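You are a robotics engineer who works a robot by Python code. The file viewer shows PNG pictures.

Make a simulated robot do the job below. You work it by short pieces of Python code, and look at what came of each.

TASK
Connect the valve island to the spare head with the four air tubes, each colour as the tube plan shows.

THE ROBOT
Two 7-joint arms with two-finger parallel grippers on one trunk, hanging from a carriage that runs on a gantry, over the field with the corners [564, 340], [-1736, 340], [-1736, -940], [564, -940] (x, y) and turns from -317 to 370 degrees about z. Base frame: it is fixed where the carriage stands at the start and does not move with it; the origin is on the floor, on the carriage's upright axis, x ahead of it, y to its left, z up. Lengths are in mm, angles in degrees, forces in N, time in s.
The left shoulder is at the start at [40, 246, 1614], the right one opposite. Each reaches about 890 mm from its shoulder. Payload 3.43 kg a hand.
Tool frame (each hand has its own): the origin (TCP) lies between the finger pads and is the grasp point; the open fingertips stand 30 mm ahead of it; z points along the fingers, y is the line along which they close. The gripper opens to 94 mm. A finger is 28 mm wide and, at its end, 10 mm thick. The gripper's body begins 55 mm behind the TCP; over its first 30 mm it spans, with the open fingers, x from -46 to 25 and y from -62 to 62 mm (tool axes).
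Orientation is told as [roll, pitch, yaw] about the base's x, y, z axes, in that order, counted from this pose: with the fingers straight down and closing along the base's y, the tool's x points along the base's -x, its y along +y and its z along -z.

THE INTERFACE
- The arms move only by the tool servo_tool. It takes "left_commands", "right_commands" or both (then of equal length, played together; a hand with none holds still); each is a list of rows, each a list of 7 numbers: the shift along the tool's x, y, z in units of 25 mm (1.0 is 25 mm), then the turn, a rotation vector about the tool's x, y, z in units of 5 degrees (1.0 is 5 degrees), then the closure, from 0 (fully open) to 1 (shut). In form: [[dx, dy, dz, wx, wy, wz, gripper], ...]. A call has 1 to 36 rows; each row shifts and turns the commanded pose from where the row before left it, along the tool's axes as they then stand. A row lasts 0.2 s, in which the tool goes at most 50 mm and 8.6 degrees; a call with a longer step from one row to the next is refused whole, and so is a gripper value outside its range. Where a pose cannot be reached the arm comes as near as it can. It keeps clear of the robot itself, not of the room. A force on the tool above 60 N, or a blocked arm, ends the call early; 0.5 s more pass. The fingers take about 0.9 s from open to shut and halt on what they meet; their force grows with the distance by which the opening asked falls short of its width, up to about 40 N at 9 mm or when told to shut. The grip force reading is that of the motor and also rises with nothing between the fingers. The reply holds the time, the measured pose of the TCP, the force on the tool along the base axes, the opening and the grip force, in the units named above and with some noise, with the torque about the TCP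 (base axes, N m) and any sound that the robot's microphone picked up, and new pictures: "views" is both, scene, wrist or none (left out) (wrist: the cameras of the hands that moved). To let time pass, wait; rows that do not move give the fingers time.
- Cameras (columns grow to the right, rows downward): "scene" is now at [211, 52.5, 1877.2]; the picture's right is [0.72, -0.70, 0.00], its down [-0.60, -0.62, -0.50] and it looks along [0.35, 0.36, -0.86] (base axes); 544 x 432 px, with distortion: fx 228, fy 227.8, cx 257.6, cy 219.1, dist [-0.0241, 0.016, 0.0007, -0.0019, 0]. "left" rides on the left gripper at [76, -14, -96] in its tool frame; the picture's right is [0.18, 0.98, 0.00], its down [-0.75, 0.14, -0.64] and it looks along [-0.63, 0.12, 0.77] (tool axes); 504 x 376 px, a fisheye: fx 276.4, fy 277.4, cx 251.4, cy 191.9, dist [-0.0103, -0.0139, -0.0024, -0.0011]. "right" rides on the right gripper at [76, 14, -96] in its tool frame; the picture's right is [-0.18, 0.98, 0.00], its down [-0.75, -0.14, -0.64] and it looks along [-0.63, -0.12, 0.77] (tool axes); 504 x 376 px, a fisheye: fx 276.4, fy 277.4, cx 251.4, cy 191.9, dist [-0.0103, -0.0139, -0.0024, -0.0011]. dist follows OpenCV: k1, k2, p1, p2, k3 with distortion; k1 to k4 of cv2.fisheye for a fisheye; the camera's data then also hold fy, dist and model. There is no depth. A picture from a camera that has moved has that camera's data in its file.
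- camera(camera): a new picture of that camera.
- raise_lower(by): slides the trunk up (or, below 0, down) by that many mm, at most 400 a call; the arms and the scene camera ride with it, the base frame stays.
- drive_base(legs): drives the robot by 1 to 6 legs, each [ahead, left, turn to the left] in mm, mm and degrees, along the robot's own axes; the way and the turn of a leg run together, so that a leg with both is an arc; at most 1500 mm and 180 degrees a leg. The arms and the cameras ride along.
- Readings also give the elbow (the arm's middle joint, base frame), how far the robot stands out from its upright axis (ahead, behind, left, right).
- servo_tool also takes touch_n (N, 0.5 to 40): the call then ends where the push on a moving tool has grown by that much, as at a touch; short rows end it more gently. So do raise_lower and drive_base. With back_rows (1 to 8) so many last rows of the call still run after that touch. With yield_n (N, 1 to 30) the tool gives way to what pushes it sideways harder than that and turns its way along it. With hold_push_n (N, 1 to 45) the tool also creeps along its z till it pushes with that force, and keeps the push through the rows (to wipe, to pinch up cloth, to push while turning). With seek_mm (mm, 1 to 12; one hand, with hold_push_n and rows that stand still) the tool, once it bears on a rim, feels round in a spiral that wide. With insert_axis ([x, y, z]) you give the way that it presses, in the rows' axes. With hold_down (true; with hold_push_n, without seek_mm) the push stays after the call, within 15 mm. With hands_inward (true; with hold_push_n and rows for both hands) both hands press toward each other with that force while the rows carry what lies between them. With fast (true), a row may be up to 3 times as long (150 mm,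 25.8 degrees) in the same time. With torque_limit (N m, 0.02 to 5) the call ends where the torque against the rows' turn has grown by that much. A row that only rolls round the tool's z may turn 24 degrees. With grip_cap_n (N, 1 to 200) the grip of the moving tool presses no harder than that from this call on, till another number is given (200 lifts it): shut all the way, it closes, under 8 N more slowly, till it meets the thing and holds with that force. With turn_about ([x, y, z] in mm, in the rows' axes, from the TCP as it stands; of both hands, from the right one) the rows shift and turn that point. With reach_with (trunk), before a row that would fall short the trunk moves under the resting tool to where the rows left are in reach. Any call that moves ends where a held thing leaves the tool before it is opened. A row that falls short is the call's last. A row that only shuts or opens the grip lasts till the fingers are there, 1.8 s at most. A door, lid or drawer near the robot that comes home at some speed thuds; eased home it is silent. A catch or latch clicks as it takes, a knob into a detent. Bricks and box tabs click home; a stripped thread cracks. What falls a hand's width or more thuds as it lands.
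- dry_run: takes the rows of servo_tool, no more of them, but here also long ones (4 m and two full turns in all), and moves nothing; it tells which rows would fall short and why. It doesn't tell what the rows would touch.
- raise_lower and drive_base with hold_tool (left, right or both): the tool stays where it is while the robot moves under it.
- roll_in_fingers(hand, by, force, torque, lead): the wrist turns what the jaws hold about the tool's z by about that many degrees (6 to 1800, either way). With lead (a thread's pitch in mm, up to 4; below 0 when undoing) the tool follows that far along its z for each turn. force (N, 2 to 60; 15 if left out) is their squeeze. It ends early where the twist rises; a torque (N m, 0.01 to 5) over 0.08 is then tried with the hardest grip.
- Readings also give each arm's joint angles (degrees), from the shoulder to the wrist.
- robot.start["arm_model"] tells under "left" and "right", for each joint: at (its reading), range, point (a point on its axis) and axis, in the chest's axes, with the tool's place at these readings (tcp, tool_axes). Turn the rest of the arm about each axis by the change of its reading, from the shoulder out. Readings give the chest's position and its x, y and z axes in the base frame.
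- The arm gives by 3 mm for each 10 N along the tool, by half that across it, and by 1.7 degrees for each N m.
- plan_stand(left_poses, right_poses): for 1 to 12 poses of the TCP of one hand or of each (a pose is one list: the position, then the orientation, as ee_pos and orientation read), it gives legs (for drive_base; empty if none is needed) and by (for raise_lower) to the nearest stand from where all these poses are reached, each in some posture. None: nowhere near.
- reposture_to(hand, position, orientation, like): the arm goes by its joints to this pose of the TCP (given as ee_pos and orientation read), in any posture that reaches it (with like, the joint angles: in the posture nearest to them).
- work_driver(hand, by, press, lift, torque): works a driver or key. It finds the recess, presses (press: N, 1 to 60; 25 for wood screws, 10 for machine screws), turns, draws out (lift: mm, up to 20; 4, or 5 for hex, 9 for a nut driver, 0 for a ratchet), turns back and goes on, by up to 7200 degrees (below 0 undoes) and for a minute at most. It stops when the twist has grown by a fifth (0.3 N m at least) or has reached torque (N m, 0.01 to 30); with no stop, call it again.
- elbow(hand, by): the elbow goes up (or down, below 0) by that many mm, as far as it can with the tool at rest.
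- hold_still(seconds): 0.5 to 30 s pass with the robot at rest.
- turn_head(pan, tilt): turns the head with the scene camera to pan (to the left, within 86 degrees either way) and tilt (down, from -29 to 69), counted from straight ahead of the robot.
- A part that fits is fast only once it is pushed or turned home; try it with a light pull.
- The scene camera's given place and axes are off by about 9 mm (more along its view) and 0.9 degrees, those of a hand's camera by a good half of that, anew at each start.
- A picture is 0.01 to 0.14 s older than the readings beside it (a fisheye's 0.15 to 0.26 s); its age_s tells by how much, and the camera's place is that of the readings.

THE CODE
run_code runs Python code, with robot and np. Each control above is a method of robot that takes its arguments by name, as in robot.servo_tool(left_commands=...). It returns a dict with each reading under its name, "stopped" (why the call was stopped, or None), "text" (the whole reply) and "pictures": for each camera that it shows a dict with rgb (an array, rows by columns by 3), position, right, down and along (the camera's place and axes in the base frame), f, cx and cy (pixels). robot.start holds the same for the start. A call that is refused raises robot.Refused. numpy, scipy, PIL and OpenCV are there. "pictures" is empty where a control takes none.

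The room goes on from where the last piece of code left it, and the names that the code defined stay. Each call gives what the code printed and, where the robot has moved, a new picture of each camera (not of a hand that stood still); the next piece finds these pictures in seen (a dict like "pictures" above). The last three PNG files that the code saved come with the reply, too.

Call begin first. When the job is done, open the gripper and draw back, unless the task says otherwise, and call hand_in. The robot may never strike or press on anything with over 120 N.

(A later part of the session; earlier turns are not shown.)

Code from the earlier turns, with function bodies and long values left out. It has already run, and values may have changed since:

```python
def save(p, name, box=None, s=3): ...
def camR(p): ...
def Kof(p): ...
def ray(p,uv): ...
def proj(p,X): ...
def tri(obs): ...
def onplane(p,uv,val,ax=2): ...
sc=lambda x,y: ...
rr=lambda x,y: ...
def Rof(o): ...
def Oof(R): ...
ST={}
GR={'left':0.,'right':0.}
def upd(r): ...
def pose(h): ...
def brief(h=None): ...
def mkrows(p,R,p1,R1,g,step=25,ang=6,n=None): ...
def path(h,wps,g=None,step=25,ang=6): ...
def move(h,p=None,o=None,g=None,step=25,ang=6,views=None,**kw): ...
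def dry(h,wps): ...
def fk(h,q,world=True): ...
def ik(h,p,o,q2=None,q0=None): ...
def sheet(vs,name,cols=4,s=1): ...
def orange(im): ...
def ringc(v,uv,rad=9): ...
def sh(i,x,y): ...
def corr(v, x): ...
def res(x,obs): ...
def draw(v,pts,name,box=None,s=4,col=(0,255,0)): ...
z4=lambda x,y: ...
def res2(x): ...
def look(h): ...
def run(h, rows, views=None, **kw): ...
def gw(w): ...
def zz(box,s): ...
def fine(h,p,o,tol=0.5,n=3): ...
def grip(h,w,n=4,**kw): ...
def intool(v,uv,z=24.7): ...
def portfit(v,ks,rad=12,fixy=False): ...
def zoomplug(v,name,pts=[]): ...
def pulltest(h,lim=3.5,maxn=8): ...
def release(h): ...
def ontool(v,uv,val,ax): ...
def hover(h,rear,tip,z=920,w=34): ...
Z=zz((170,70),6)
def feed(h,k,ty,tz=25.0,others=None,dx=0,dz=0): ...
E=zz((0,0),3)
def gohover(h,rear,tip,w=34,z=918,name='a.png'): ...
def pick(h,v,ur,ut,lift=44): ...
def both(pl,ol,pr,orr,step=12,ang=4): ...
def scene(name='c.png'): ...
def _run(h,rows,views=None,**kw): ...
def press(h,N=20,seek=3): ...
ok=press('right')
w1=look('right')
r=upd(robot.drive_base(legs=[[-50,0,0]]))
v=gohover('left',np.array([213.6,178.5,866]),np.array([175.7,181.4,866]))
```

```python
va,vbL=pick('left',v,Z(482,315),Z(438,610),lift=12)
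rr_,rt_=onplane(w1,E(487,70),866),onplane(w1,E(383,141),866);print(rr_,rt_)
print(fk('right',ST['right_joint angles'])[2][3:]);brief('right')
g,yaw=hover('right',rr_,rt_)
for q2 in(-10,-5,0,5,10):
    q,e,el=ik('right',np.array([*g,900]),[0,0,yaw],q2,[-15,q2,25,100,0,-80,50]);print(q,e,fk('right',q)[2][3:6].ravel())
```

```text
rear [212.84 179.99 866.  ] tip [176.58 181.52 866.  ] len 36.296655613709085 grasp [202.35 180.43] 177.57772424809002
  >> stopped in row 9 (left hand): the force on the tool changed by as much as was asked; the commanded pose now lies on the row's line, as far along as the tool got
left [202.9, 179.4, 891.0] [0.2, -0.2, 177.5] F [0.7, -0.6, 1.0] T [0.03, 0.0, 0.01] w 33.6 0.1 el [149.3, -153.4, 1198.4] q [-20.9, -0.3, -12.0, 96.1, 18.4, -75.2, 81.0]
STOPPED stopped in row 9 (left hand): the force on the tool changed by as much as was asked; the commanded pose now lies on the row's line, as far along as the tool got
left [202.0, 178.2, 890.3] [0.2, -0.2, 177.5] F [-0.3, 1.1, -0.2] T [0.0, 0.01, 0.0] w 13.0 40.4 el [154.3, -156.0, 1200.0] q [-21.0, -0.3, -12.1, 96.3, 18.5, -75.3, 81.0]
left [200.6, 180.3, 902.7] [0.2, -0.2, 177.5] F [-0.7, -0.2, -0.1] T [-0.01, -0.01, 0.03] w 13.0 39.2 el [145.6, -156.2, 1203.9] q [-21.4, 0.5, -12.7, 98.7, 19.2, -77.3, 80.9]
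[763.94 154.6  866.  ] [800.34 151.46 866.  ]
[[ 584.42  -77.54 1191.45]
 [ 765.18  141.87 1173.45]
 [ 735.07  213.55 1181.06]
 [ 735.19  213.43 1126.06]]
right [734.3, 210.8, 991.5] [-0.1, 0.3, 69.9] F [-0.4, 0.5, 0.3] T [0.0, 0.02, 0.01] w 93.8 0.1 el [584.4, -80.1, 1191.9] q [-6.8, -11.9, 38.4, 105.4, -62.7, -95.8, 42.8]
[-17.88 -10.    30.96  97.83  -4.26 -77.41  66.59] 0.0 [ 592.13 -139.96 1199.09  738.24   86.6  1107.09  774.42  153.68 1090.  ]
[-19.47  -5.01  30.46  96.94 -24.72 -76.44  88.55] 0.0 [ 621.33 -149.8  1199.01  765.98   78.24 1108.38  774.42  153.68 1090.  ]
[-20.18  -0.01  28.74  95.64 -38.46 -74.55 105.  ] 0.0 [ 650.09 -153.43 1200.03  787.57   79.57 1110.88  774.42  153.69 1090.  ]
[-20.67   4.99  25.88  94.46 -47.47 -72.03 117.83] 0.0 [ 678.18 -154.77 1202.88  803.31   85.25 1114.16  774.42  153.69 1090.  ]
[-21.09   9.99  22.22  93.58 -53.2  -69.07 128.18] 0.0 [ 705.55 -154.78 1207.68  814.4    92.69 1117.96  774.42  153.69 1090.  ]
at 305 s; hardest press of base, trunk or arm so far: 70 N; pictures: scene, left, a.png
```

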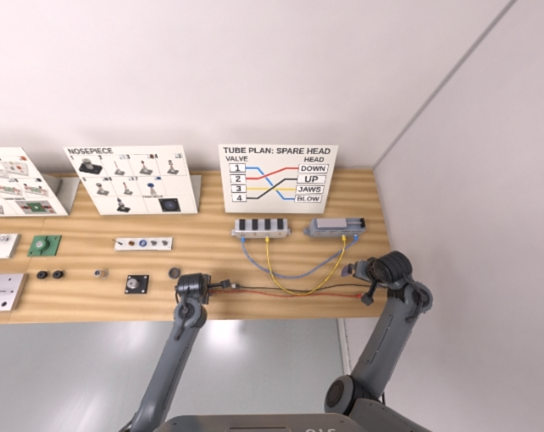

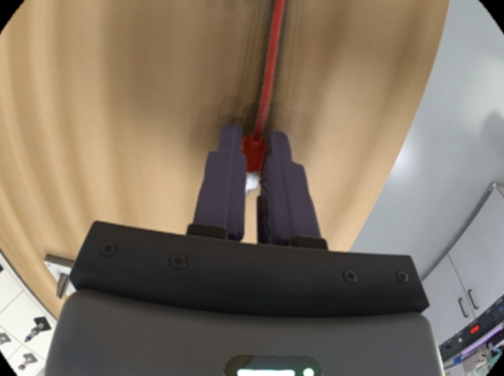

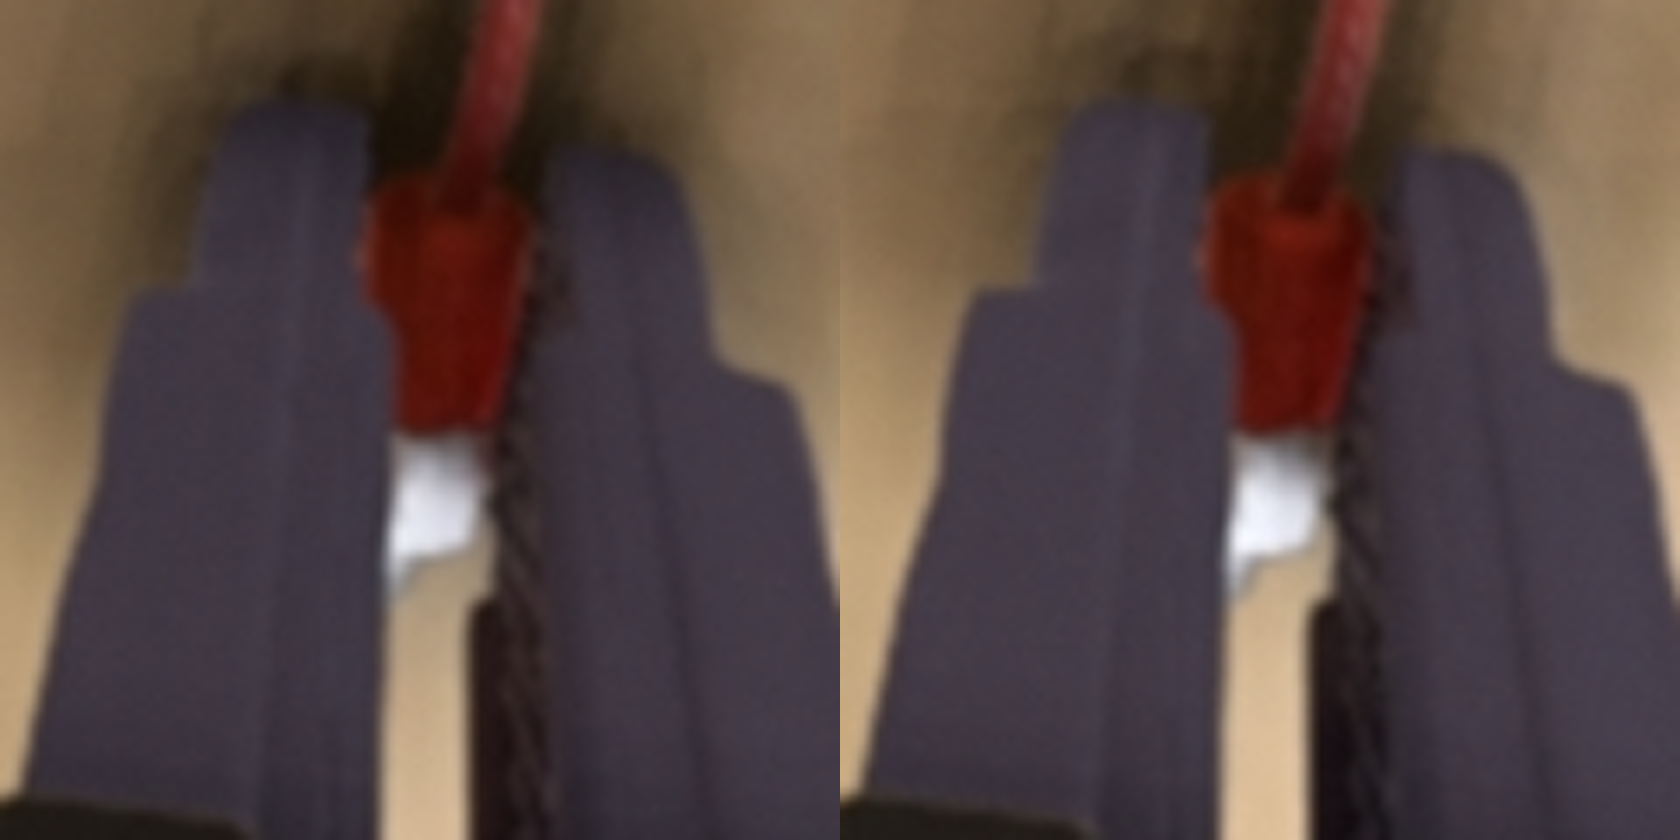

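```python
def guard():
    pts=fk('right',ST['right_joint angles'])[2]
    if ST['right_elbow'][0]>810 or pts[4,0]>845: raise RuntimeError('right arm near wall %s'%pts[3:5])
def run(h,rows,views=None,**kw):
    if h!='right' or kw: return _run(h,rows,views,**kw)
    for i in range(0,len(rows),4):
        r=_run(h,rows[i:i+4]);guard()
    return r
move('right',[740,190,965],[0,0,60])
v=gohover('right',rr_,rt_,w=30)
```

```text
hover [774.4  153.69] -4.930217945280277
right [776.1, 155.5, 916.6] [-0.1, 0.0, -4.9] F [-0.1, 0.1, -0.9] T [-0.01, -0.01, 0.0] w 30.6 0.1 el [613.7, -148.9, 1198.2] q [-19.0, -6.5, 32.2, 100.0, -26.5, -79.6, 88.3]
at 311 s; hardest press of base, trunk or arm so far: 70 N; pictures: scene, right, a.png
```

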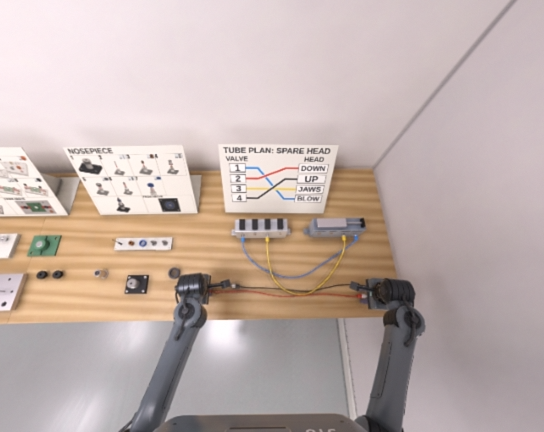

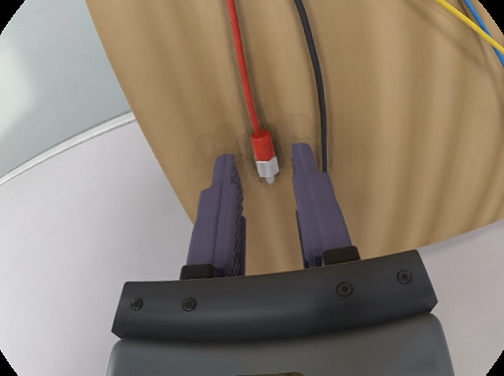

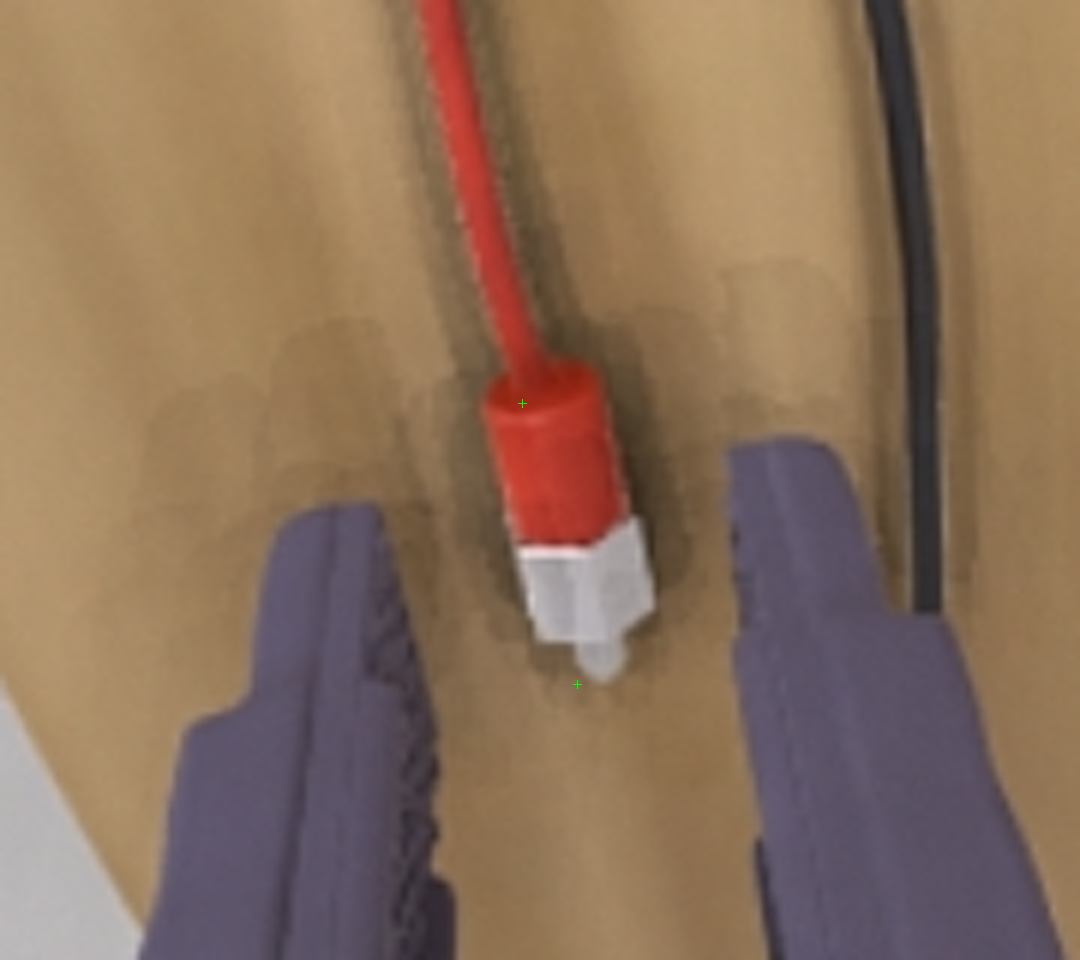

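```python
def both(pl,ol,pr,orr,step=12,ang=4):
    (a,A),(b,B)=pose('left'),pose('right')
    n=max(len(mkrows(a,A,pl,Rof(ol),0,step,ang)),len(mkrows(b,B,pr,Rof(orr),0,step,ang)))
    L=mkrows(a,A,pl,Rof(ol),GR['left'],n=n);Rr=mkrows(b,B,pr,Rof(orr),GR['right'],n=n)
    for i in range(0,n,5):
        r=upd(robot.servo_tool(left_commands=L[i:i+5],right_commands=Rr[i:i+5]))
        if r['stopped'] or any('out of reach' in k for k in r) or 'leant' in r['text']: print(r['text']);raise RuntimeError('stop')
        guard()
        F=max(np.linalg.norm(ST['left_wrist_force']),np.linalg.norm(ST['right_wrist_force']))
        if F>5: brief();raise RuntimeError('force')
def scene(name='c.png'):
    sv=robot.camera(camera='scene')['pictures']['scene'];save(sv,name,(150,205,420,360),5);return sv
p,R=pose('left');move('left',p+[4,0,0])
va,vbR=pick('right',v,Z(543,391),Z(602,668),lift=12)
both([207,140,915],[0,0,180],[770,130,915],[0,0,0])
both([210,135,970],[0,0,180],[768,135,970],[0,0,0]);brief();scene();
```

```text
rear [763.16 156.99 866.  ] tip [798.81 154.76 866.  ] len 35.72083770911627 grasp [773.64 156.34] -3.5827438245090804
  >> stopped in row 10 (right hand): the force on the tool changed by as much as was asked; the commanded pose now lies on the row's line, as far along as the tool got
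right [772.4, 158.1, 891.0] [0.1, 0.0, -3.6] F [-0.7, 0.1, -0.4] T [-0.03, 0.03, -0.02] w 30.6 0.0 el [628.3, -146.3, 1197.0] q [-19.1, -3.7, 28.8, 94.7, -23.8, -74.8, 88.2]
STOPPED stopped in row 10 (right hand): the force on the tool changed by as much as was asked; the commanded pose now lies on the row's line, as far along as the tool got
right [772.8, 157.8, 891.4] [-0.1, -0.1, -3.6] F [0.1, 0.3, 0.4] T [-0.03, -0.03, -0.03] w 13.5 40.7 el [628.2, -146.7, 1194.7] q [-18.9, -3.6, 28.7, 94.8, -23.7, -75.5, 88.2]
right [772.5, 158.5, 903.0] [-0.2, -0.1, -3.6] F [-0.7, 0.0, -0.7] T [0.02, 0.07, -0.01] w 13.5 39.6 el [624.6, -147.3, 1196.9] q [-19.0, -4.8, 29.9, 97.2, -24.6, -77.5, 87.8]
left [208.0, 132.9, 971.9] [-0.1, 0.3, -179.8] F [0.2, 0.9, -0.8] T [-0.03, 0.03, 0.0] w 13.1 39.9 el [95.1, -200.1, 1218.9] q [-28.9, 9.9, -22.1, 116.2, 28.5, -85.3, 85.9]
right [767.4, 134.3, 971.2] [0.1, 0.1, 0.0] F [-0.4, -0.6, 0.1] T [-0.01, -0.02, -0.02] w 13.5 39.9 el [576.7, -118.3, 1195.4] q [-13.6, -14.0, 48.4, 108.8, -69.4, -88.6, 109.4]
at 324 s; hardest press of base, trunk or arm so far: 70 N; pictures: scene, right, left, a.png, c.png
```

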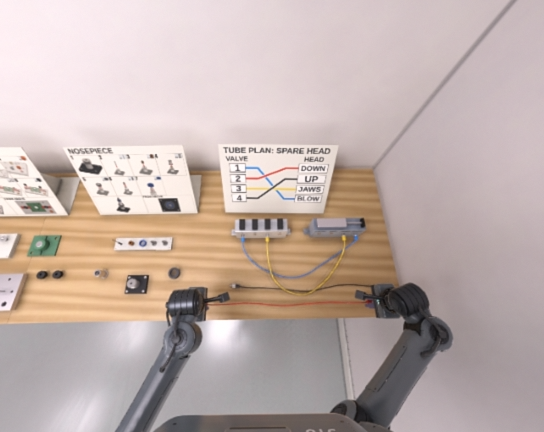

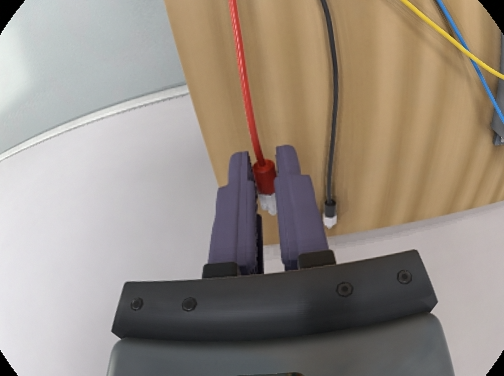

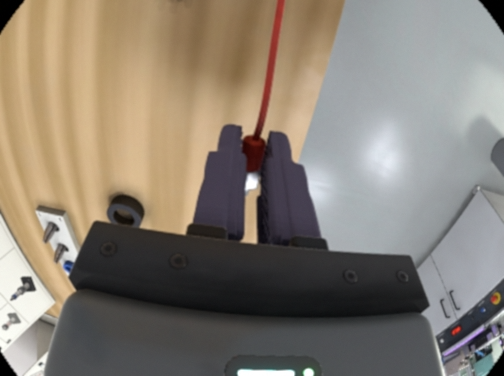

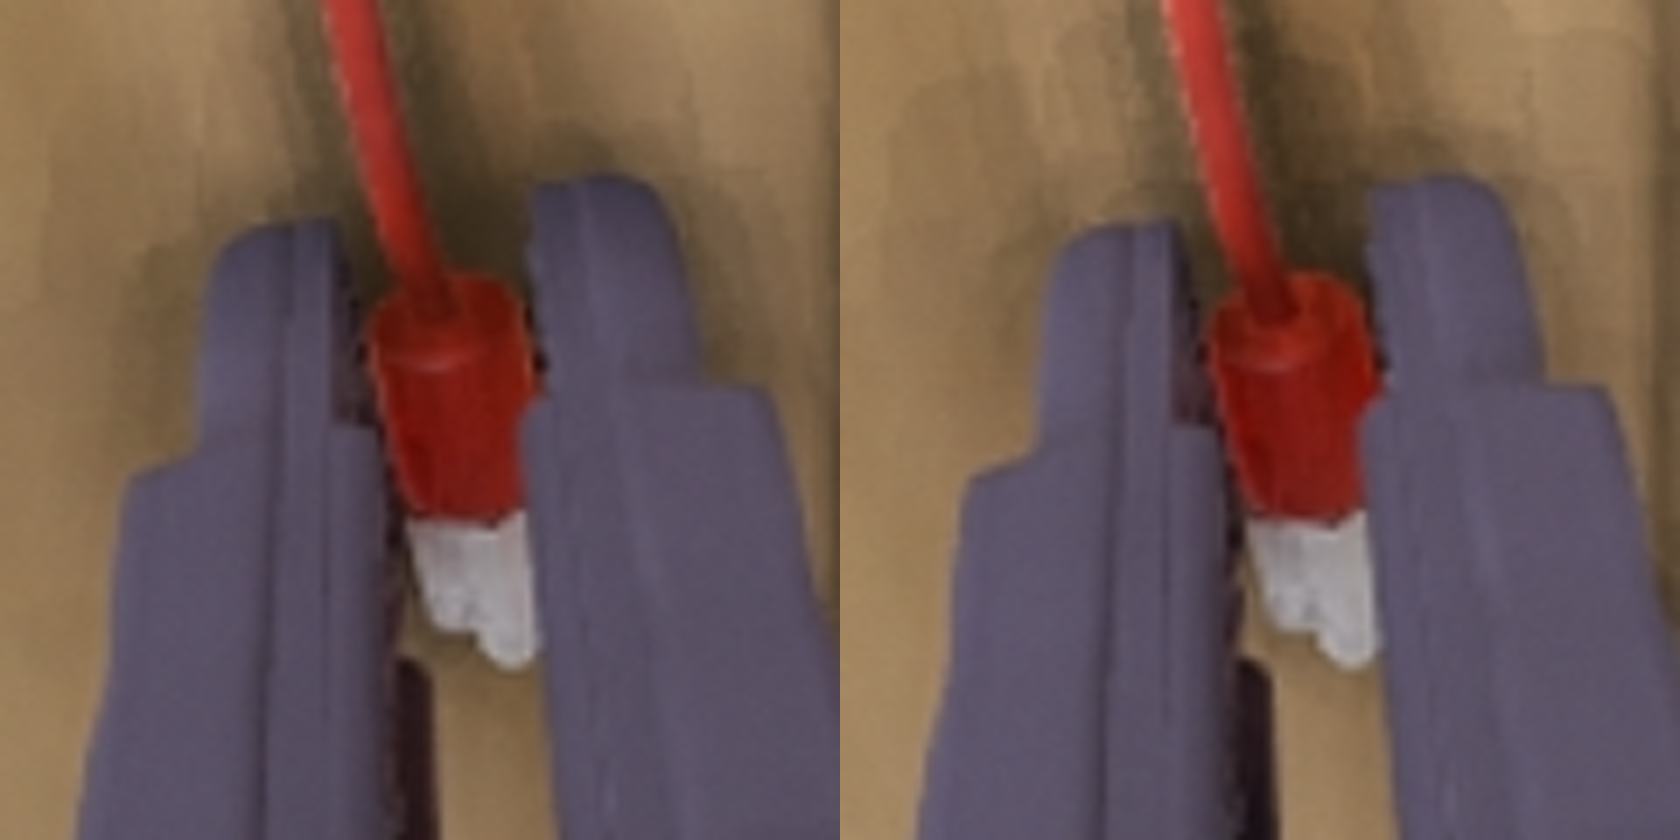

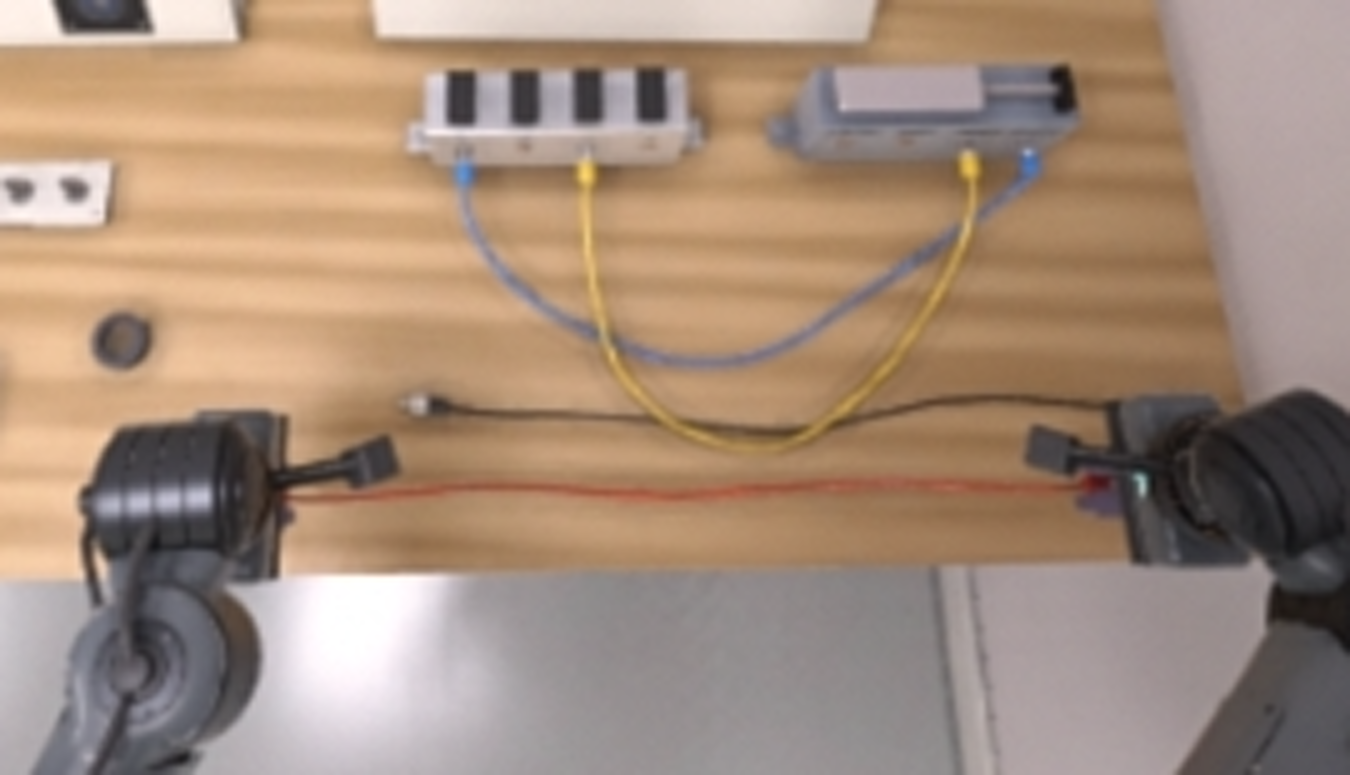

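```python
both([195,225,995],[0,0,165],[730,225,995],[0,0,20]);brief()
both([250,240,995],[0,0,115],[645,240,995],[0,0,70]);brief()
r=upd(robot.drive_base(legs=[[70,-50,0]]));print(r['stopped'],ST['robot x, y, heading'],'leant' in r['text']);brief();guard()
both([381,325,980],[0,0,90],[632,325,980],[0,0,90])
both([381,338,938],[0,0,90],[632,325,950],[0,0,90]);brief();scene();
```

```text
left [196.9, 228.1, 993.8] [0.1, 0.1, 165.1] F [0.8, 0.2, -0.1] T [-0.03, -0.01, 0.02] w 13.0 40.6 el [116.2, -120.9, 1191.6] q [-15.3, 5.7, -15.7, 109.8, 19.8, -93.9, 72.0]
right [729.2, 223.6, 995.8] [0.1, 0.3, 19.8] F [0.1, -0.1, -1.3] T [0.06, 0.02, -0.03] w 13.5 39.8 el [578.8, -65.8, 1190.6] q [-4.7, -12.4, 38.5, 104.5, -64.6, -97.3, 94.8]
left [249.4, 237.6, 994.8] [0.1, -0.2, 114.8] F [0.3, 0.8, -0.3] T [0.03, 0.0, -0.01] w 13.0 40.0 el [127.0, -102.8, 1190.6] q [-12.1, 4.6, -19.3, 107.1, 0.8, -94.2, 44.0]
right [645.6, 240.0, 992.1] [-0.3, -0.5, 70.3] F [-0.6, 0.1, -0.3] T [0.0, 0.02, 0.02] w 13.5 39.9 el [587.2, -76.8, 1188.2] q [-7.0, -9.9, 22.1, 103.1, -69.5, -97.1, 65.7]
None [434.9, -32.0, 89.7] False
left [297.8, 308.5, 995.3] [0.1, -0.2, 114.8] F [-0.8, 0.5, -0.3] T [0.01, -0.02, 0.01] w 13.0 40.1 el [174.6, -32.4, 1188.3] q [-12.1, 4.6, -19.3, 107.1, 0.9, -94.2, 44.0]
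right [697.0, 311.6, 993.2] [-0.3, -0.4, 70.1] F [0.5, 0.3, 0.0] T [0.01, 0.02, -0.03] w 13.5 39.3 el [638.6, -5.0, 1186.8] q [-7.0, -9.9, 22.3, 103.1, -69.5, -97.1, 65.6]
left [380.9, 339.7, 938.5] [0.2, 0.1, 90.1] F [0.2, 0.3, 0.1] T [0.06, -0.03, 0.01] w 13.0 40.4 el [201.5, 33.9, 1186.2] q [-0.7, 1.1, -28.9, 86.4, -6.4, -85.4, 35.5]
right [631.6, 326.6, 950.4] [0.0, 0.4, 89.9] F [-0.8, 0.2, -0.7] T [0.0, -0.02, -0.03] w 13.5 39.7 el [710.6, 14.0, 1190.6] q [-4.0, 4.0, -1.5, 91.9, -64.9, -85.7, 66.5]
at 336 s; hardest press of base, trunk or arm so far: 70 N; pictures: scene, right, left, c.png
```

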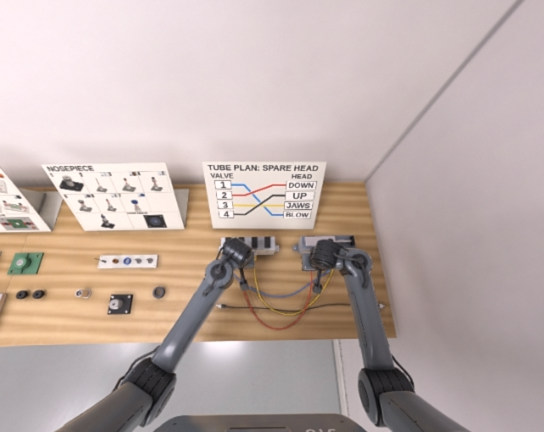

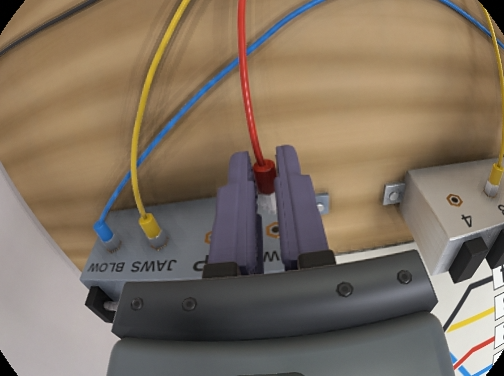

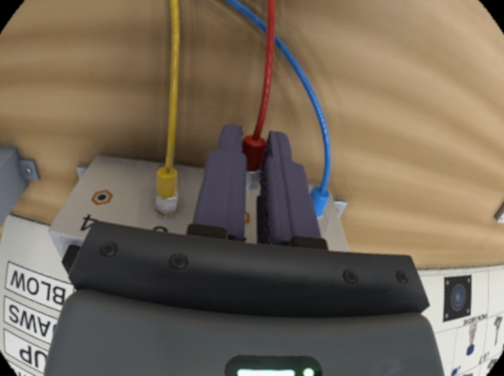

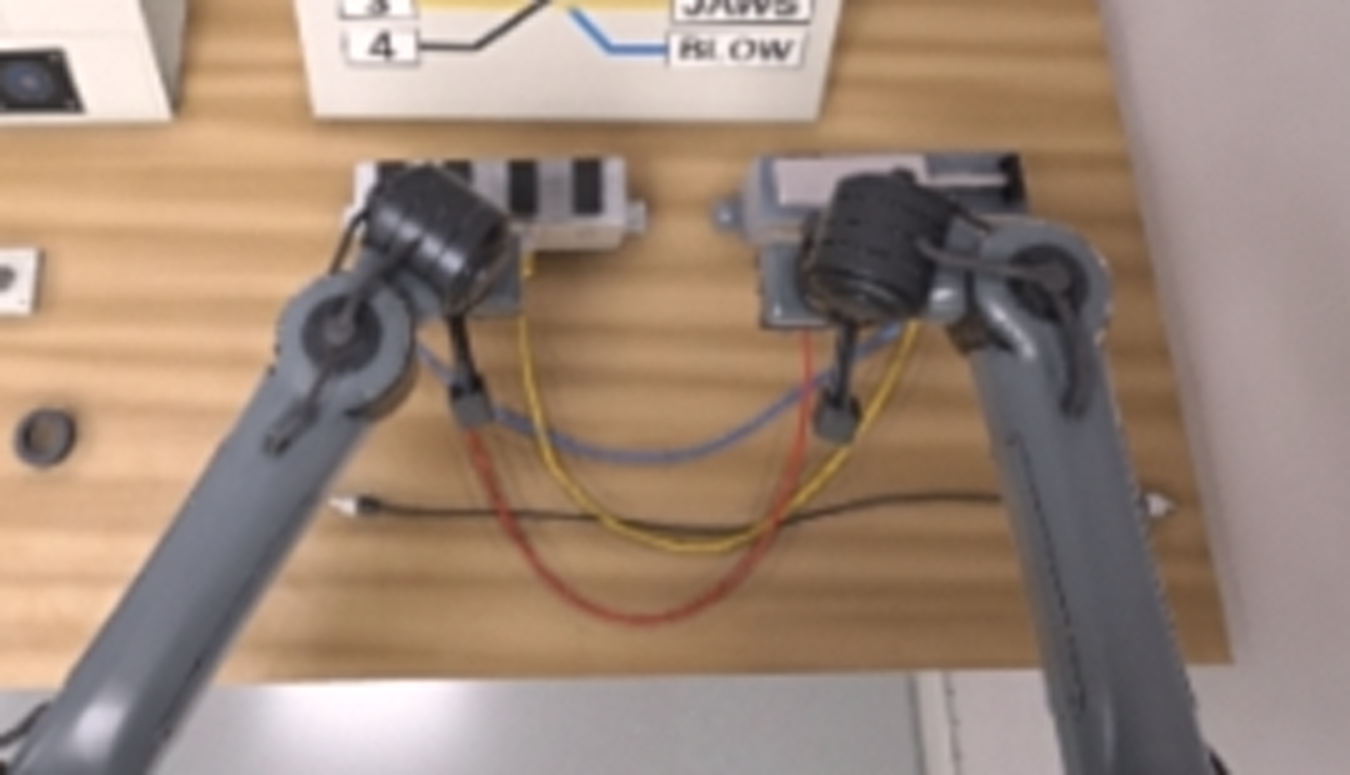

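```python
r=upd(robot.elbow(hand='left',by=12));print(r['stopped'],'leant' in r['text']);brief('left')
v=feed('left','2',1.0,tz=24.3,others='4')
```

```text
None False
left [380.9, 339.6, 938.6] [0.2, 0.0, 90.1] F [0.5, -0.2, 0.2] T [0.0, 0.01, 0.02] w 13.1 40.3 el [184.8, 81.1, 1192.0] q [7.5, 4.4, -28.1, 80.4, -56.2, -81.3, 83.6]
left [382.4, 355.3, 931.7] [0.2, 0.0, 90.1] F [-0.1, 0.4, -1.0] T [0.0, 0.01, 0.03] w 13.1 40.0 el [178.7, 97.1, 1200.0] q [10.5, 4.5, -29.6, 76.3, -53.9, -79.0, 82.2]
4 [ 94.57 186.76] [ 95.18 185.7 ] [ 0.04  0.   -1.07]
offset [ 0.04  0.   -1.07] res [ 0. -0.  0.]
  >> stopped in row 10 (left hand): the force on the tool changed by as much as was asked; the commanded pose now lies on the row's line, as far along as the tool got
left [380.3, 364.7, 931.9] [-0.1, -0.1, 89.9] F [-0.2, -1.6, 2.4] T [0.05, -0.01, -0.02] w 13.7 40.2 el [181.3, 107.7, 1203.0] q [12.3, 4.6, -29.6, 74.6, -55.9, -77.6, 83.9]
at 342 s; hardest press of base, trunk or arm so far: 70 N; pictures: scene, left, a.png
```

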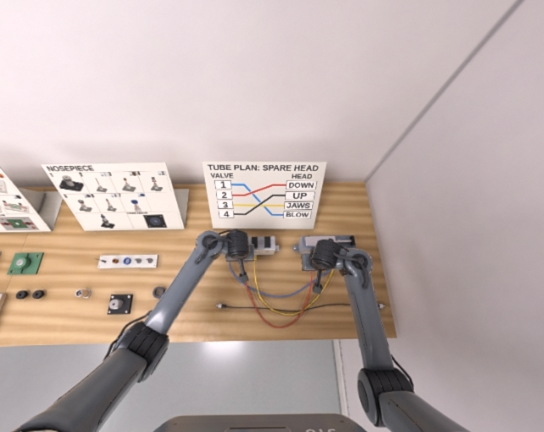

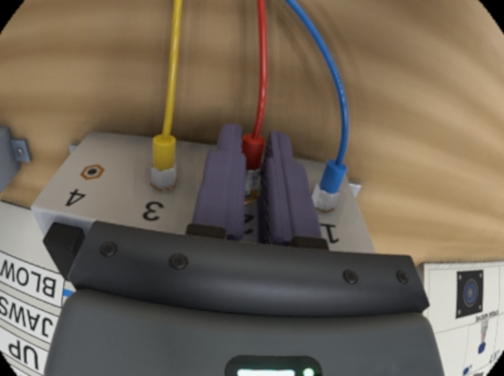

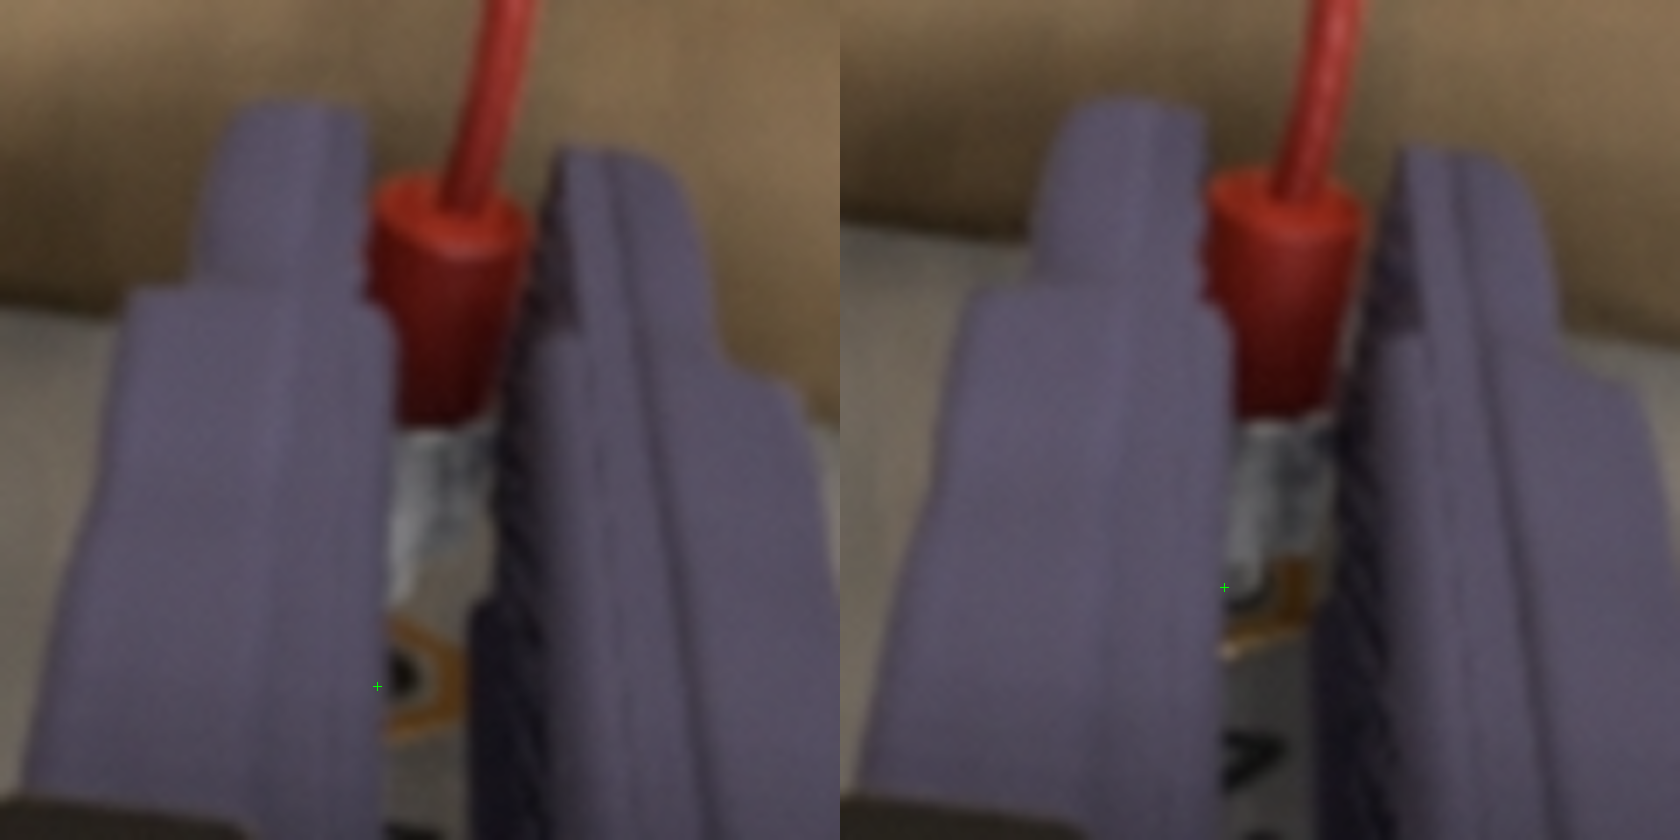

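```python
ok=press('left')
if ok and pulltest('left'):
    release('left');move('left',[330,270,995],[0,0,90]);brief('left')
    v=feed('right','D',0.8,tz=25,others='U')
```

```text
>> the left tool went since the first touch: [0.0, 4.9, -0.7]
left [380.2, 369.5, 930.9] [1.0, 2.4, 89.9] F [-0.2, -5.3, -5.4] T [-0.27, 0.02, 0.02] w 13.6 40.0 el [197.3, 115.5, 1204.0] q [13.4, 1.7, -26.2, 71.0, -56.2, -80.8, 81.0]
at 360 s; hardest press of base, trunk or arm so far: 70 N; pictures: scene, left, b.png
```

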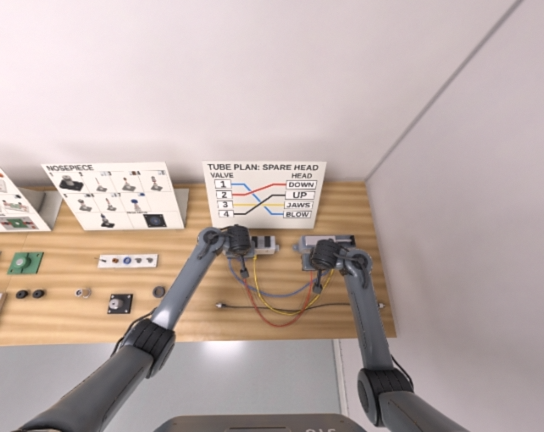

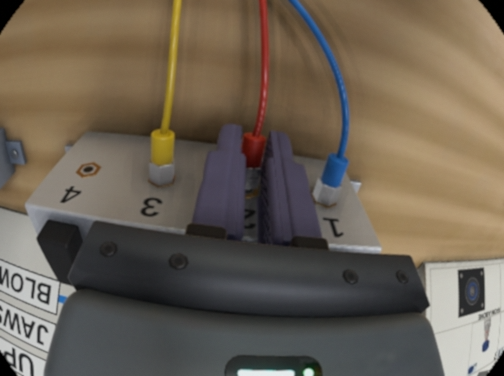

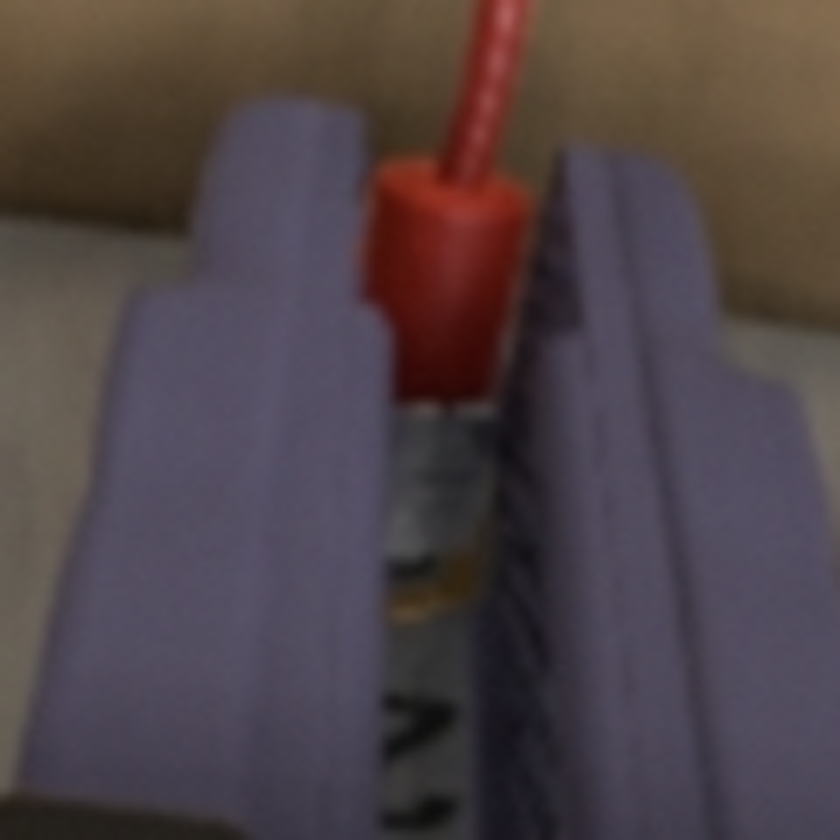

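```python
def nudge(h,d,n=1,**kw):
    p,R=pose(h);dd=R.T@np.array(d,float)/n
    r=_run(h,[[*map(float,dd/25),0,0,0,GR[h]]]*n,**kw);r2=upd(robot.hold_still(seconds=.5));brief(h)
    if 'heard' in r2: print('heard',r2['heard'])
    return r
nudge('left',[0,0,-0.8]);nudge('left',[0,0,-0.6])
r=nudge('left',[0,10,0],n=10,touch_n=16)
v=look('left');zoomplug(v,'b.png');
```

```text
left [380.3, 369.5, 930.9] [1.1, 2.4, 90.0] F [-2.2, -5.7, -5.0] T [-0.27, 0.04, 0.04] w 13.6 40.3 el [196.9, 114.9, 1207.9] q [13.4, 1.7, -26.3, 70.9, -56.1, -80.9, 81.0]
left [380.3, 369.5, 930.9] [1.1, 2.4, 90.0] F [-2.2, -7.2, -3.0] T [-0.24, 0.04, 0.06] w 13.6 39.8 el [196.9, 114.9, 1207.9] q [13.4, 1.8, -26.4, 71.0, -56.0, -80.9, 81.1]
  >> heard: snap
  >> stopped in row 9 (left hand): the force on the tool changed by as much as was asked; the commanded pose now lies on the row's line, as far along as the tool got
left [380.7, 372.8, 931.6] [1.0, 2.0, 89.8] F [-2.0, -5.0, -4.2] T [-0.28, 0.03, 0.02] w 13.6 39.7 el [197.1, 118.0, 1203.5] q [13.6, 1.9, -26.6, 71.1, -55.6, -80.5, 80.7]
at 365 s; hardest press of base, trunk or arm so far: 70 N; pictures: scene, b.png
```

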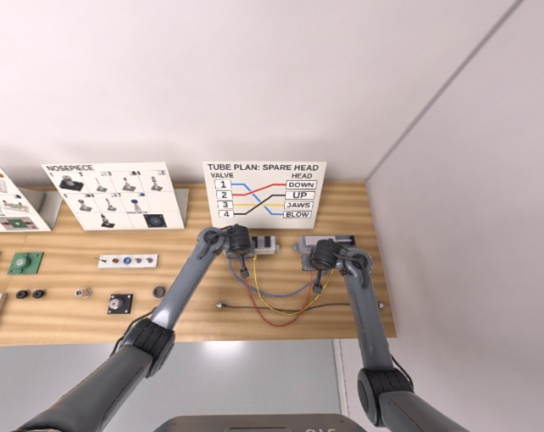

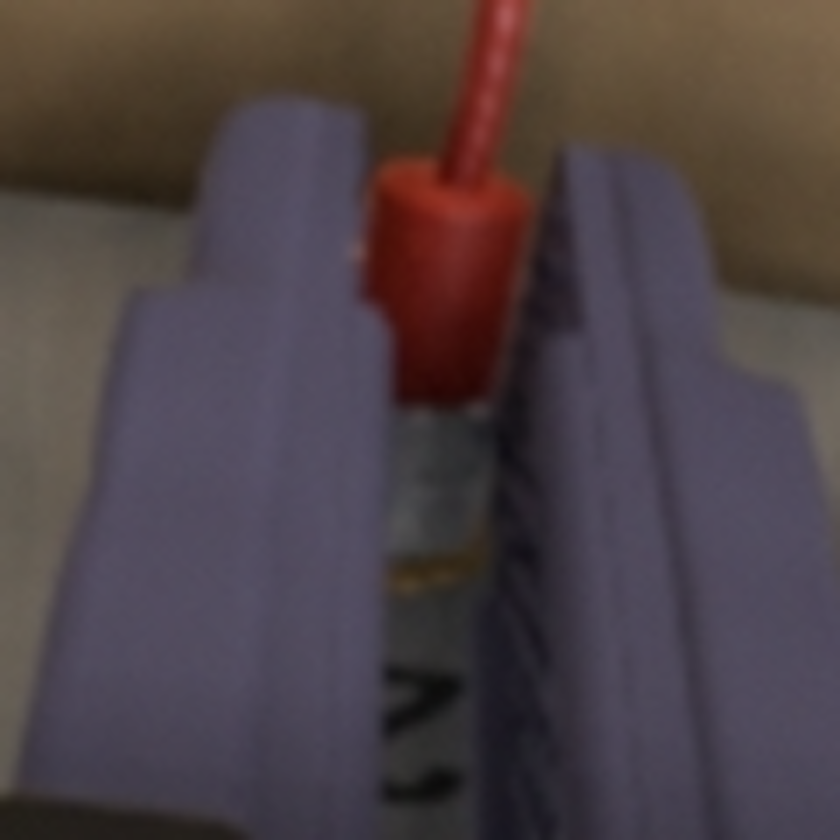

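```python
r=nudge('left',[0,7,0],n=7,touch_n=13)
v=look('left');zoomplug(v,'b.png');
if pulltest('left'):
    release('left');move('left',[330,270,995],[0,0,90]);brief('left')
    v=feed('right','D',0.8,tz=25,others='U')
```

```text
>> stopped in row 6 (left hand): the force on the tool changed by as much as was asked; the commanded pose now lies on the row's line, as far along as the tool got
left [380.7, 372.7, 931.6] [0.8, 1.8, 89.7] F [-2.3, -2.9, -4.6] T [-0.24, 0.05, 0.06] w 13.6 39.7 el [195.8, 113.5, 1198.9] q [13.4, 2.1, -26.8, 71.3, -55.4, -80.4, 80.5]
  pull 1 [380.7, 372.7, 931.7] [0.8, 1.9, 89.9] [-1.9, -1.1, -6.8]
  pull 2 [380.7, 372.7, 931.7] [0.8, 1.9, 89.9] [-1.7, -0.9, -6.8]
  pull 3 [380.7, 372.5, 932.1] [0.7, 1.6, 90.0] [-1.4, 1.8, -8.0]
  pull 4 [380.6, 372.5, 932.1] [0.7, 1.6, 90.0] [-1.8, 0.6, -8.5]
  pull 5 [381.2, 371.5, 932.8] [0.8, 1.3, 90.1] [-3.2, 4.5, -8.1]
left [329.6, 267.4, 994.8] [0.2, -0.5, 89.9] F [0.1, 0.1, 0.3] T [-0.01, -0.03, 0.0] w 29.5 0.0 el [223.9, -38.8, 1190.2] q [-13.2, -5.0, -6.8, 105.7, -68.8, -97.2, 74.2]
right [631.7, 353.3, 935.4] [0.0, -0.1, 89.8] F [0.8, 0.5, -0.1] T [0.01, 0.01, -0.04] w 13.5 40.3 el [730.2, 44.0, 1191.1] q [1.1, 8.0, -7.3, 85.2, -59.1, -80.6, 65.8]
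U [201.8  224.16] [201.23 226.08] [0.17 0.   1.73]
offset [0.17 0.   1.73] res [-0. -0.  0.]
  >> stopped in row 7 (right hand): the force on the tool changed by as much as was asked; the commanded pose now lies on the row's line, as far along as the tool got
right [632.6, 362.4, 932.8] [0.0, -0.3, 90.0] F [0.2, -1.6, 2.6] T [0.07, 0.02, 0.02] w 13.4 39.9 el [732.6, 50.4, 1195.4] q [2.3, 8.5, -8.1, 83.8, -58.1, -79.8, 65.4]
at 382 s; hardest press of base, trunk or arm so far: 70 N; pictures: scene, right, left, b.png, a.png
```

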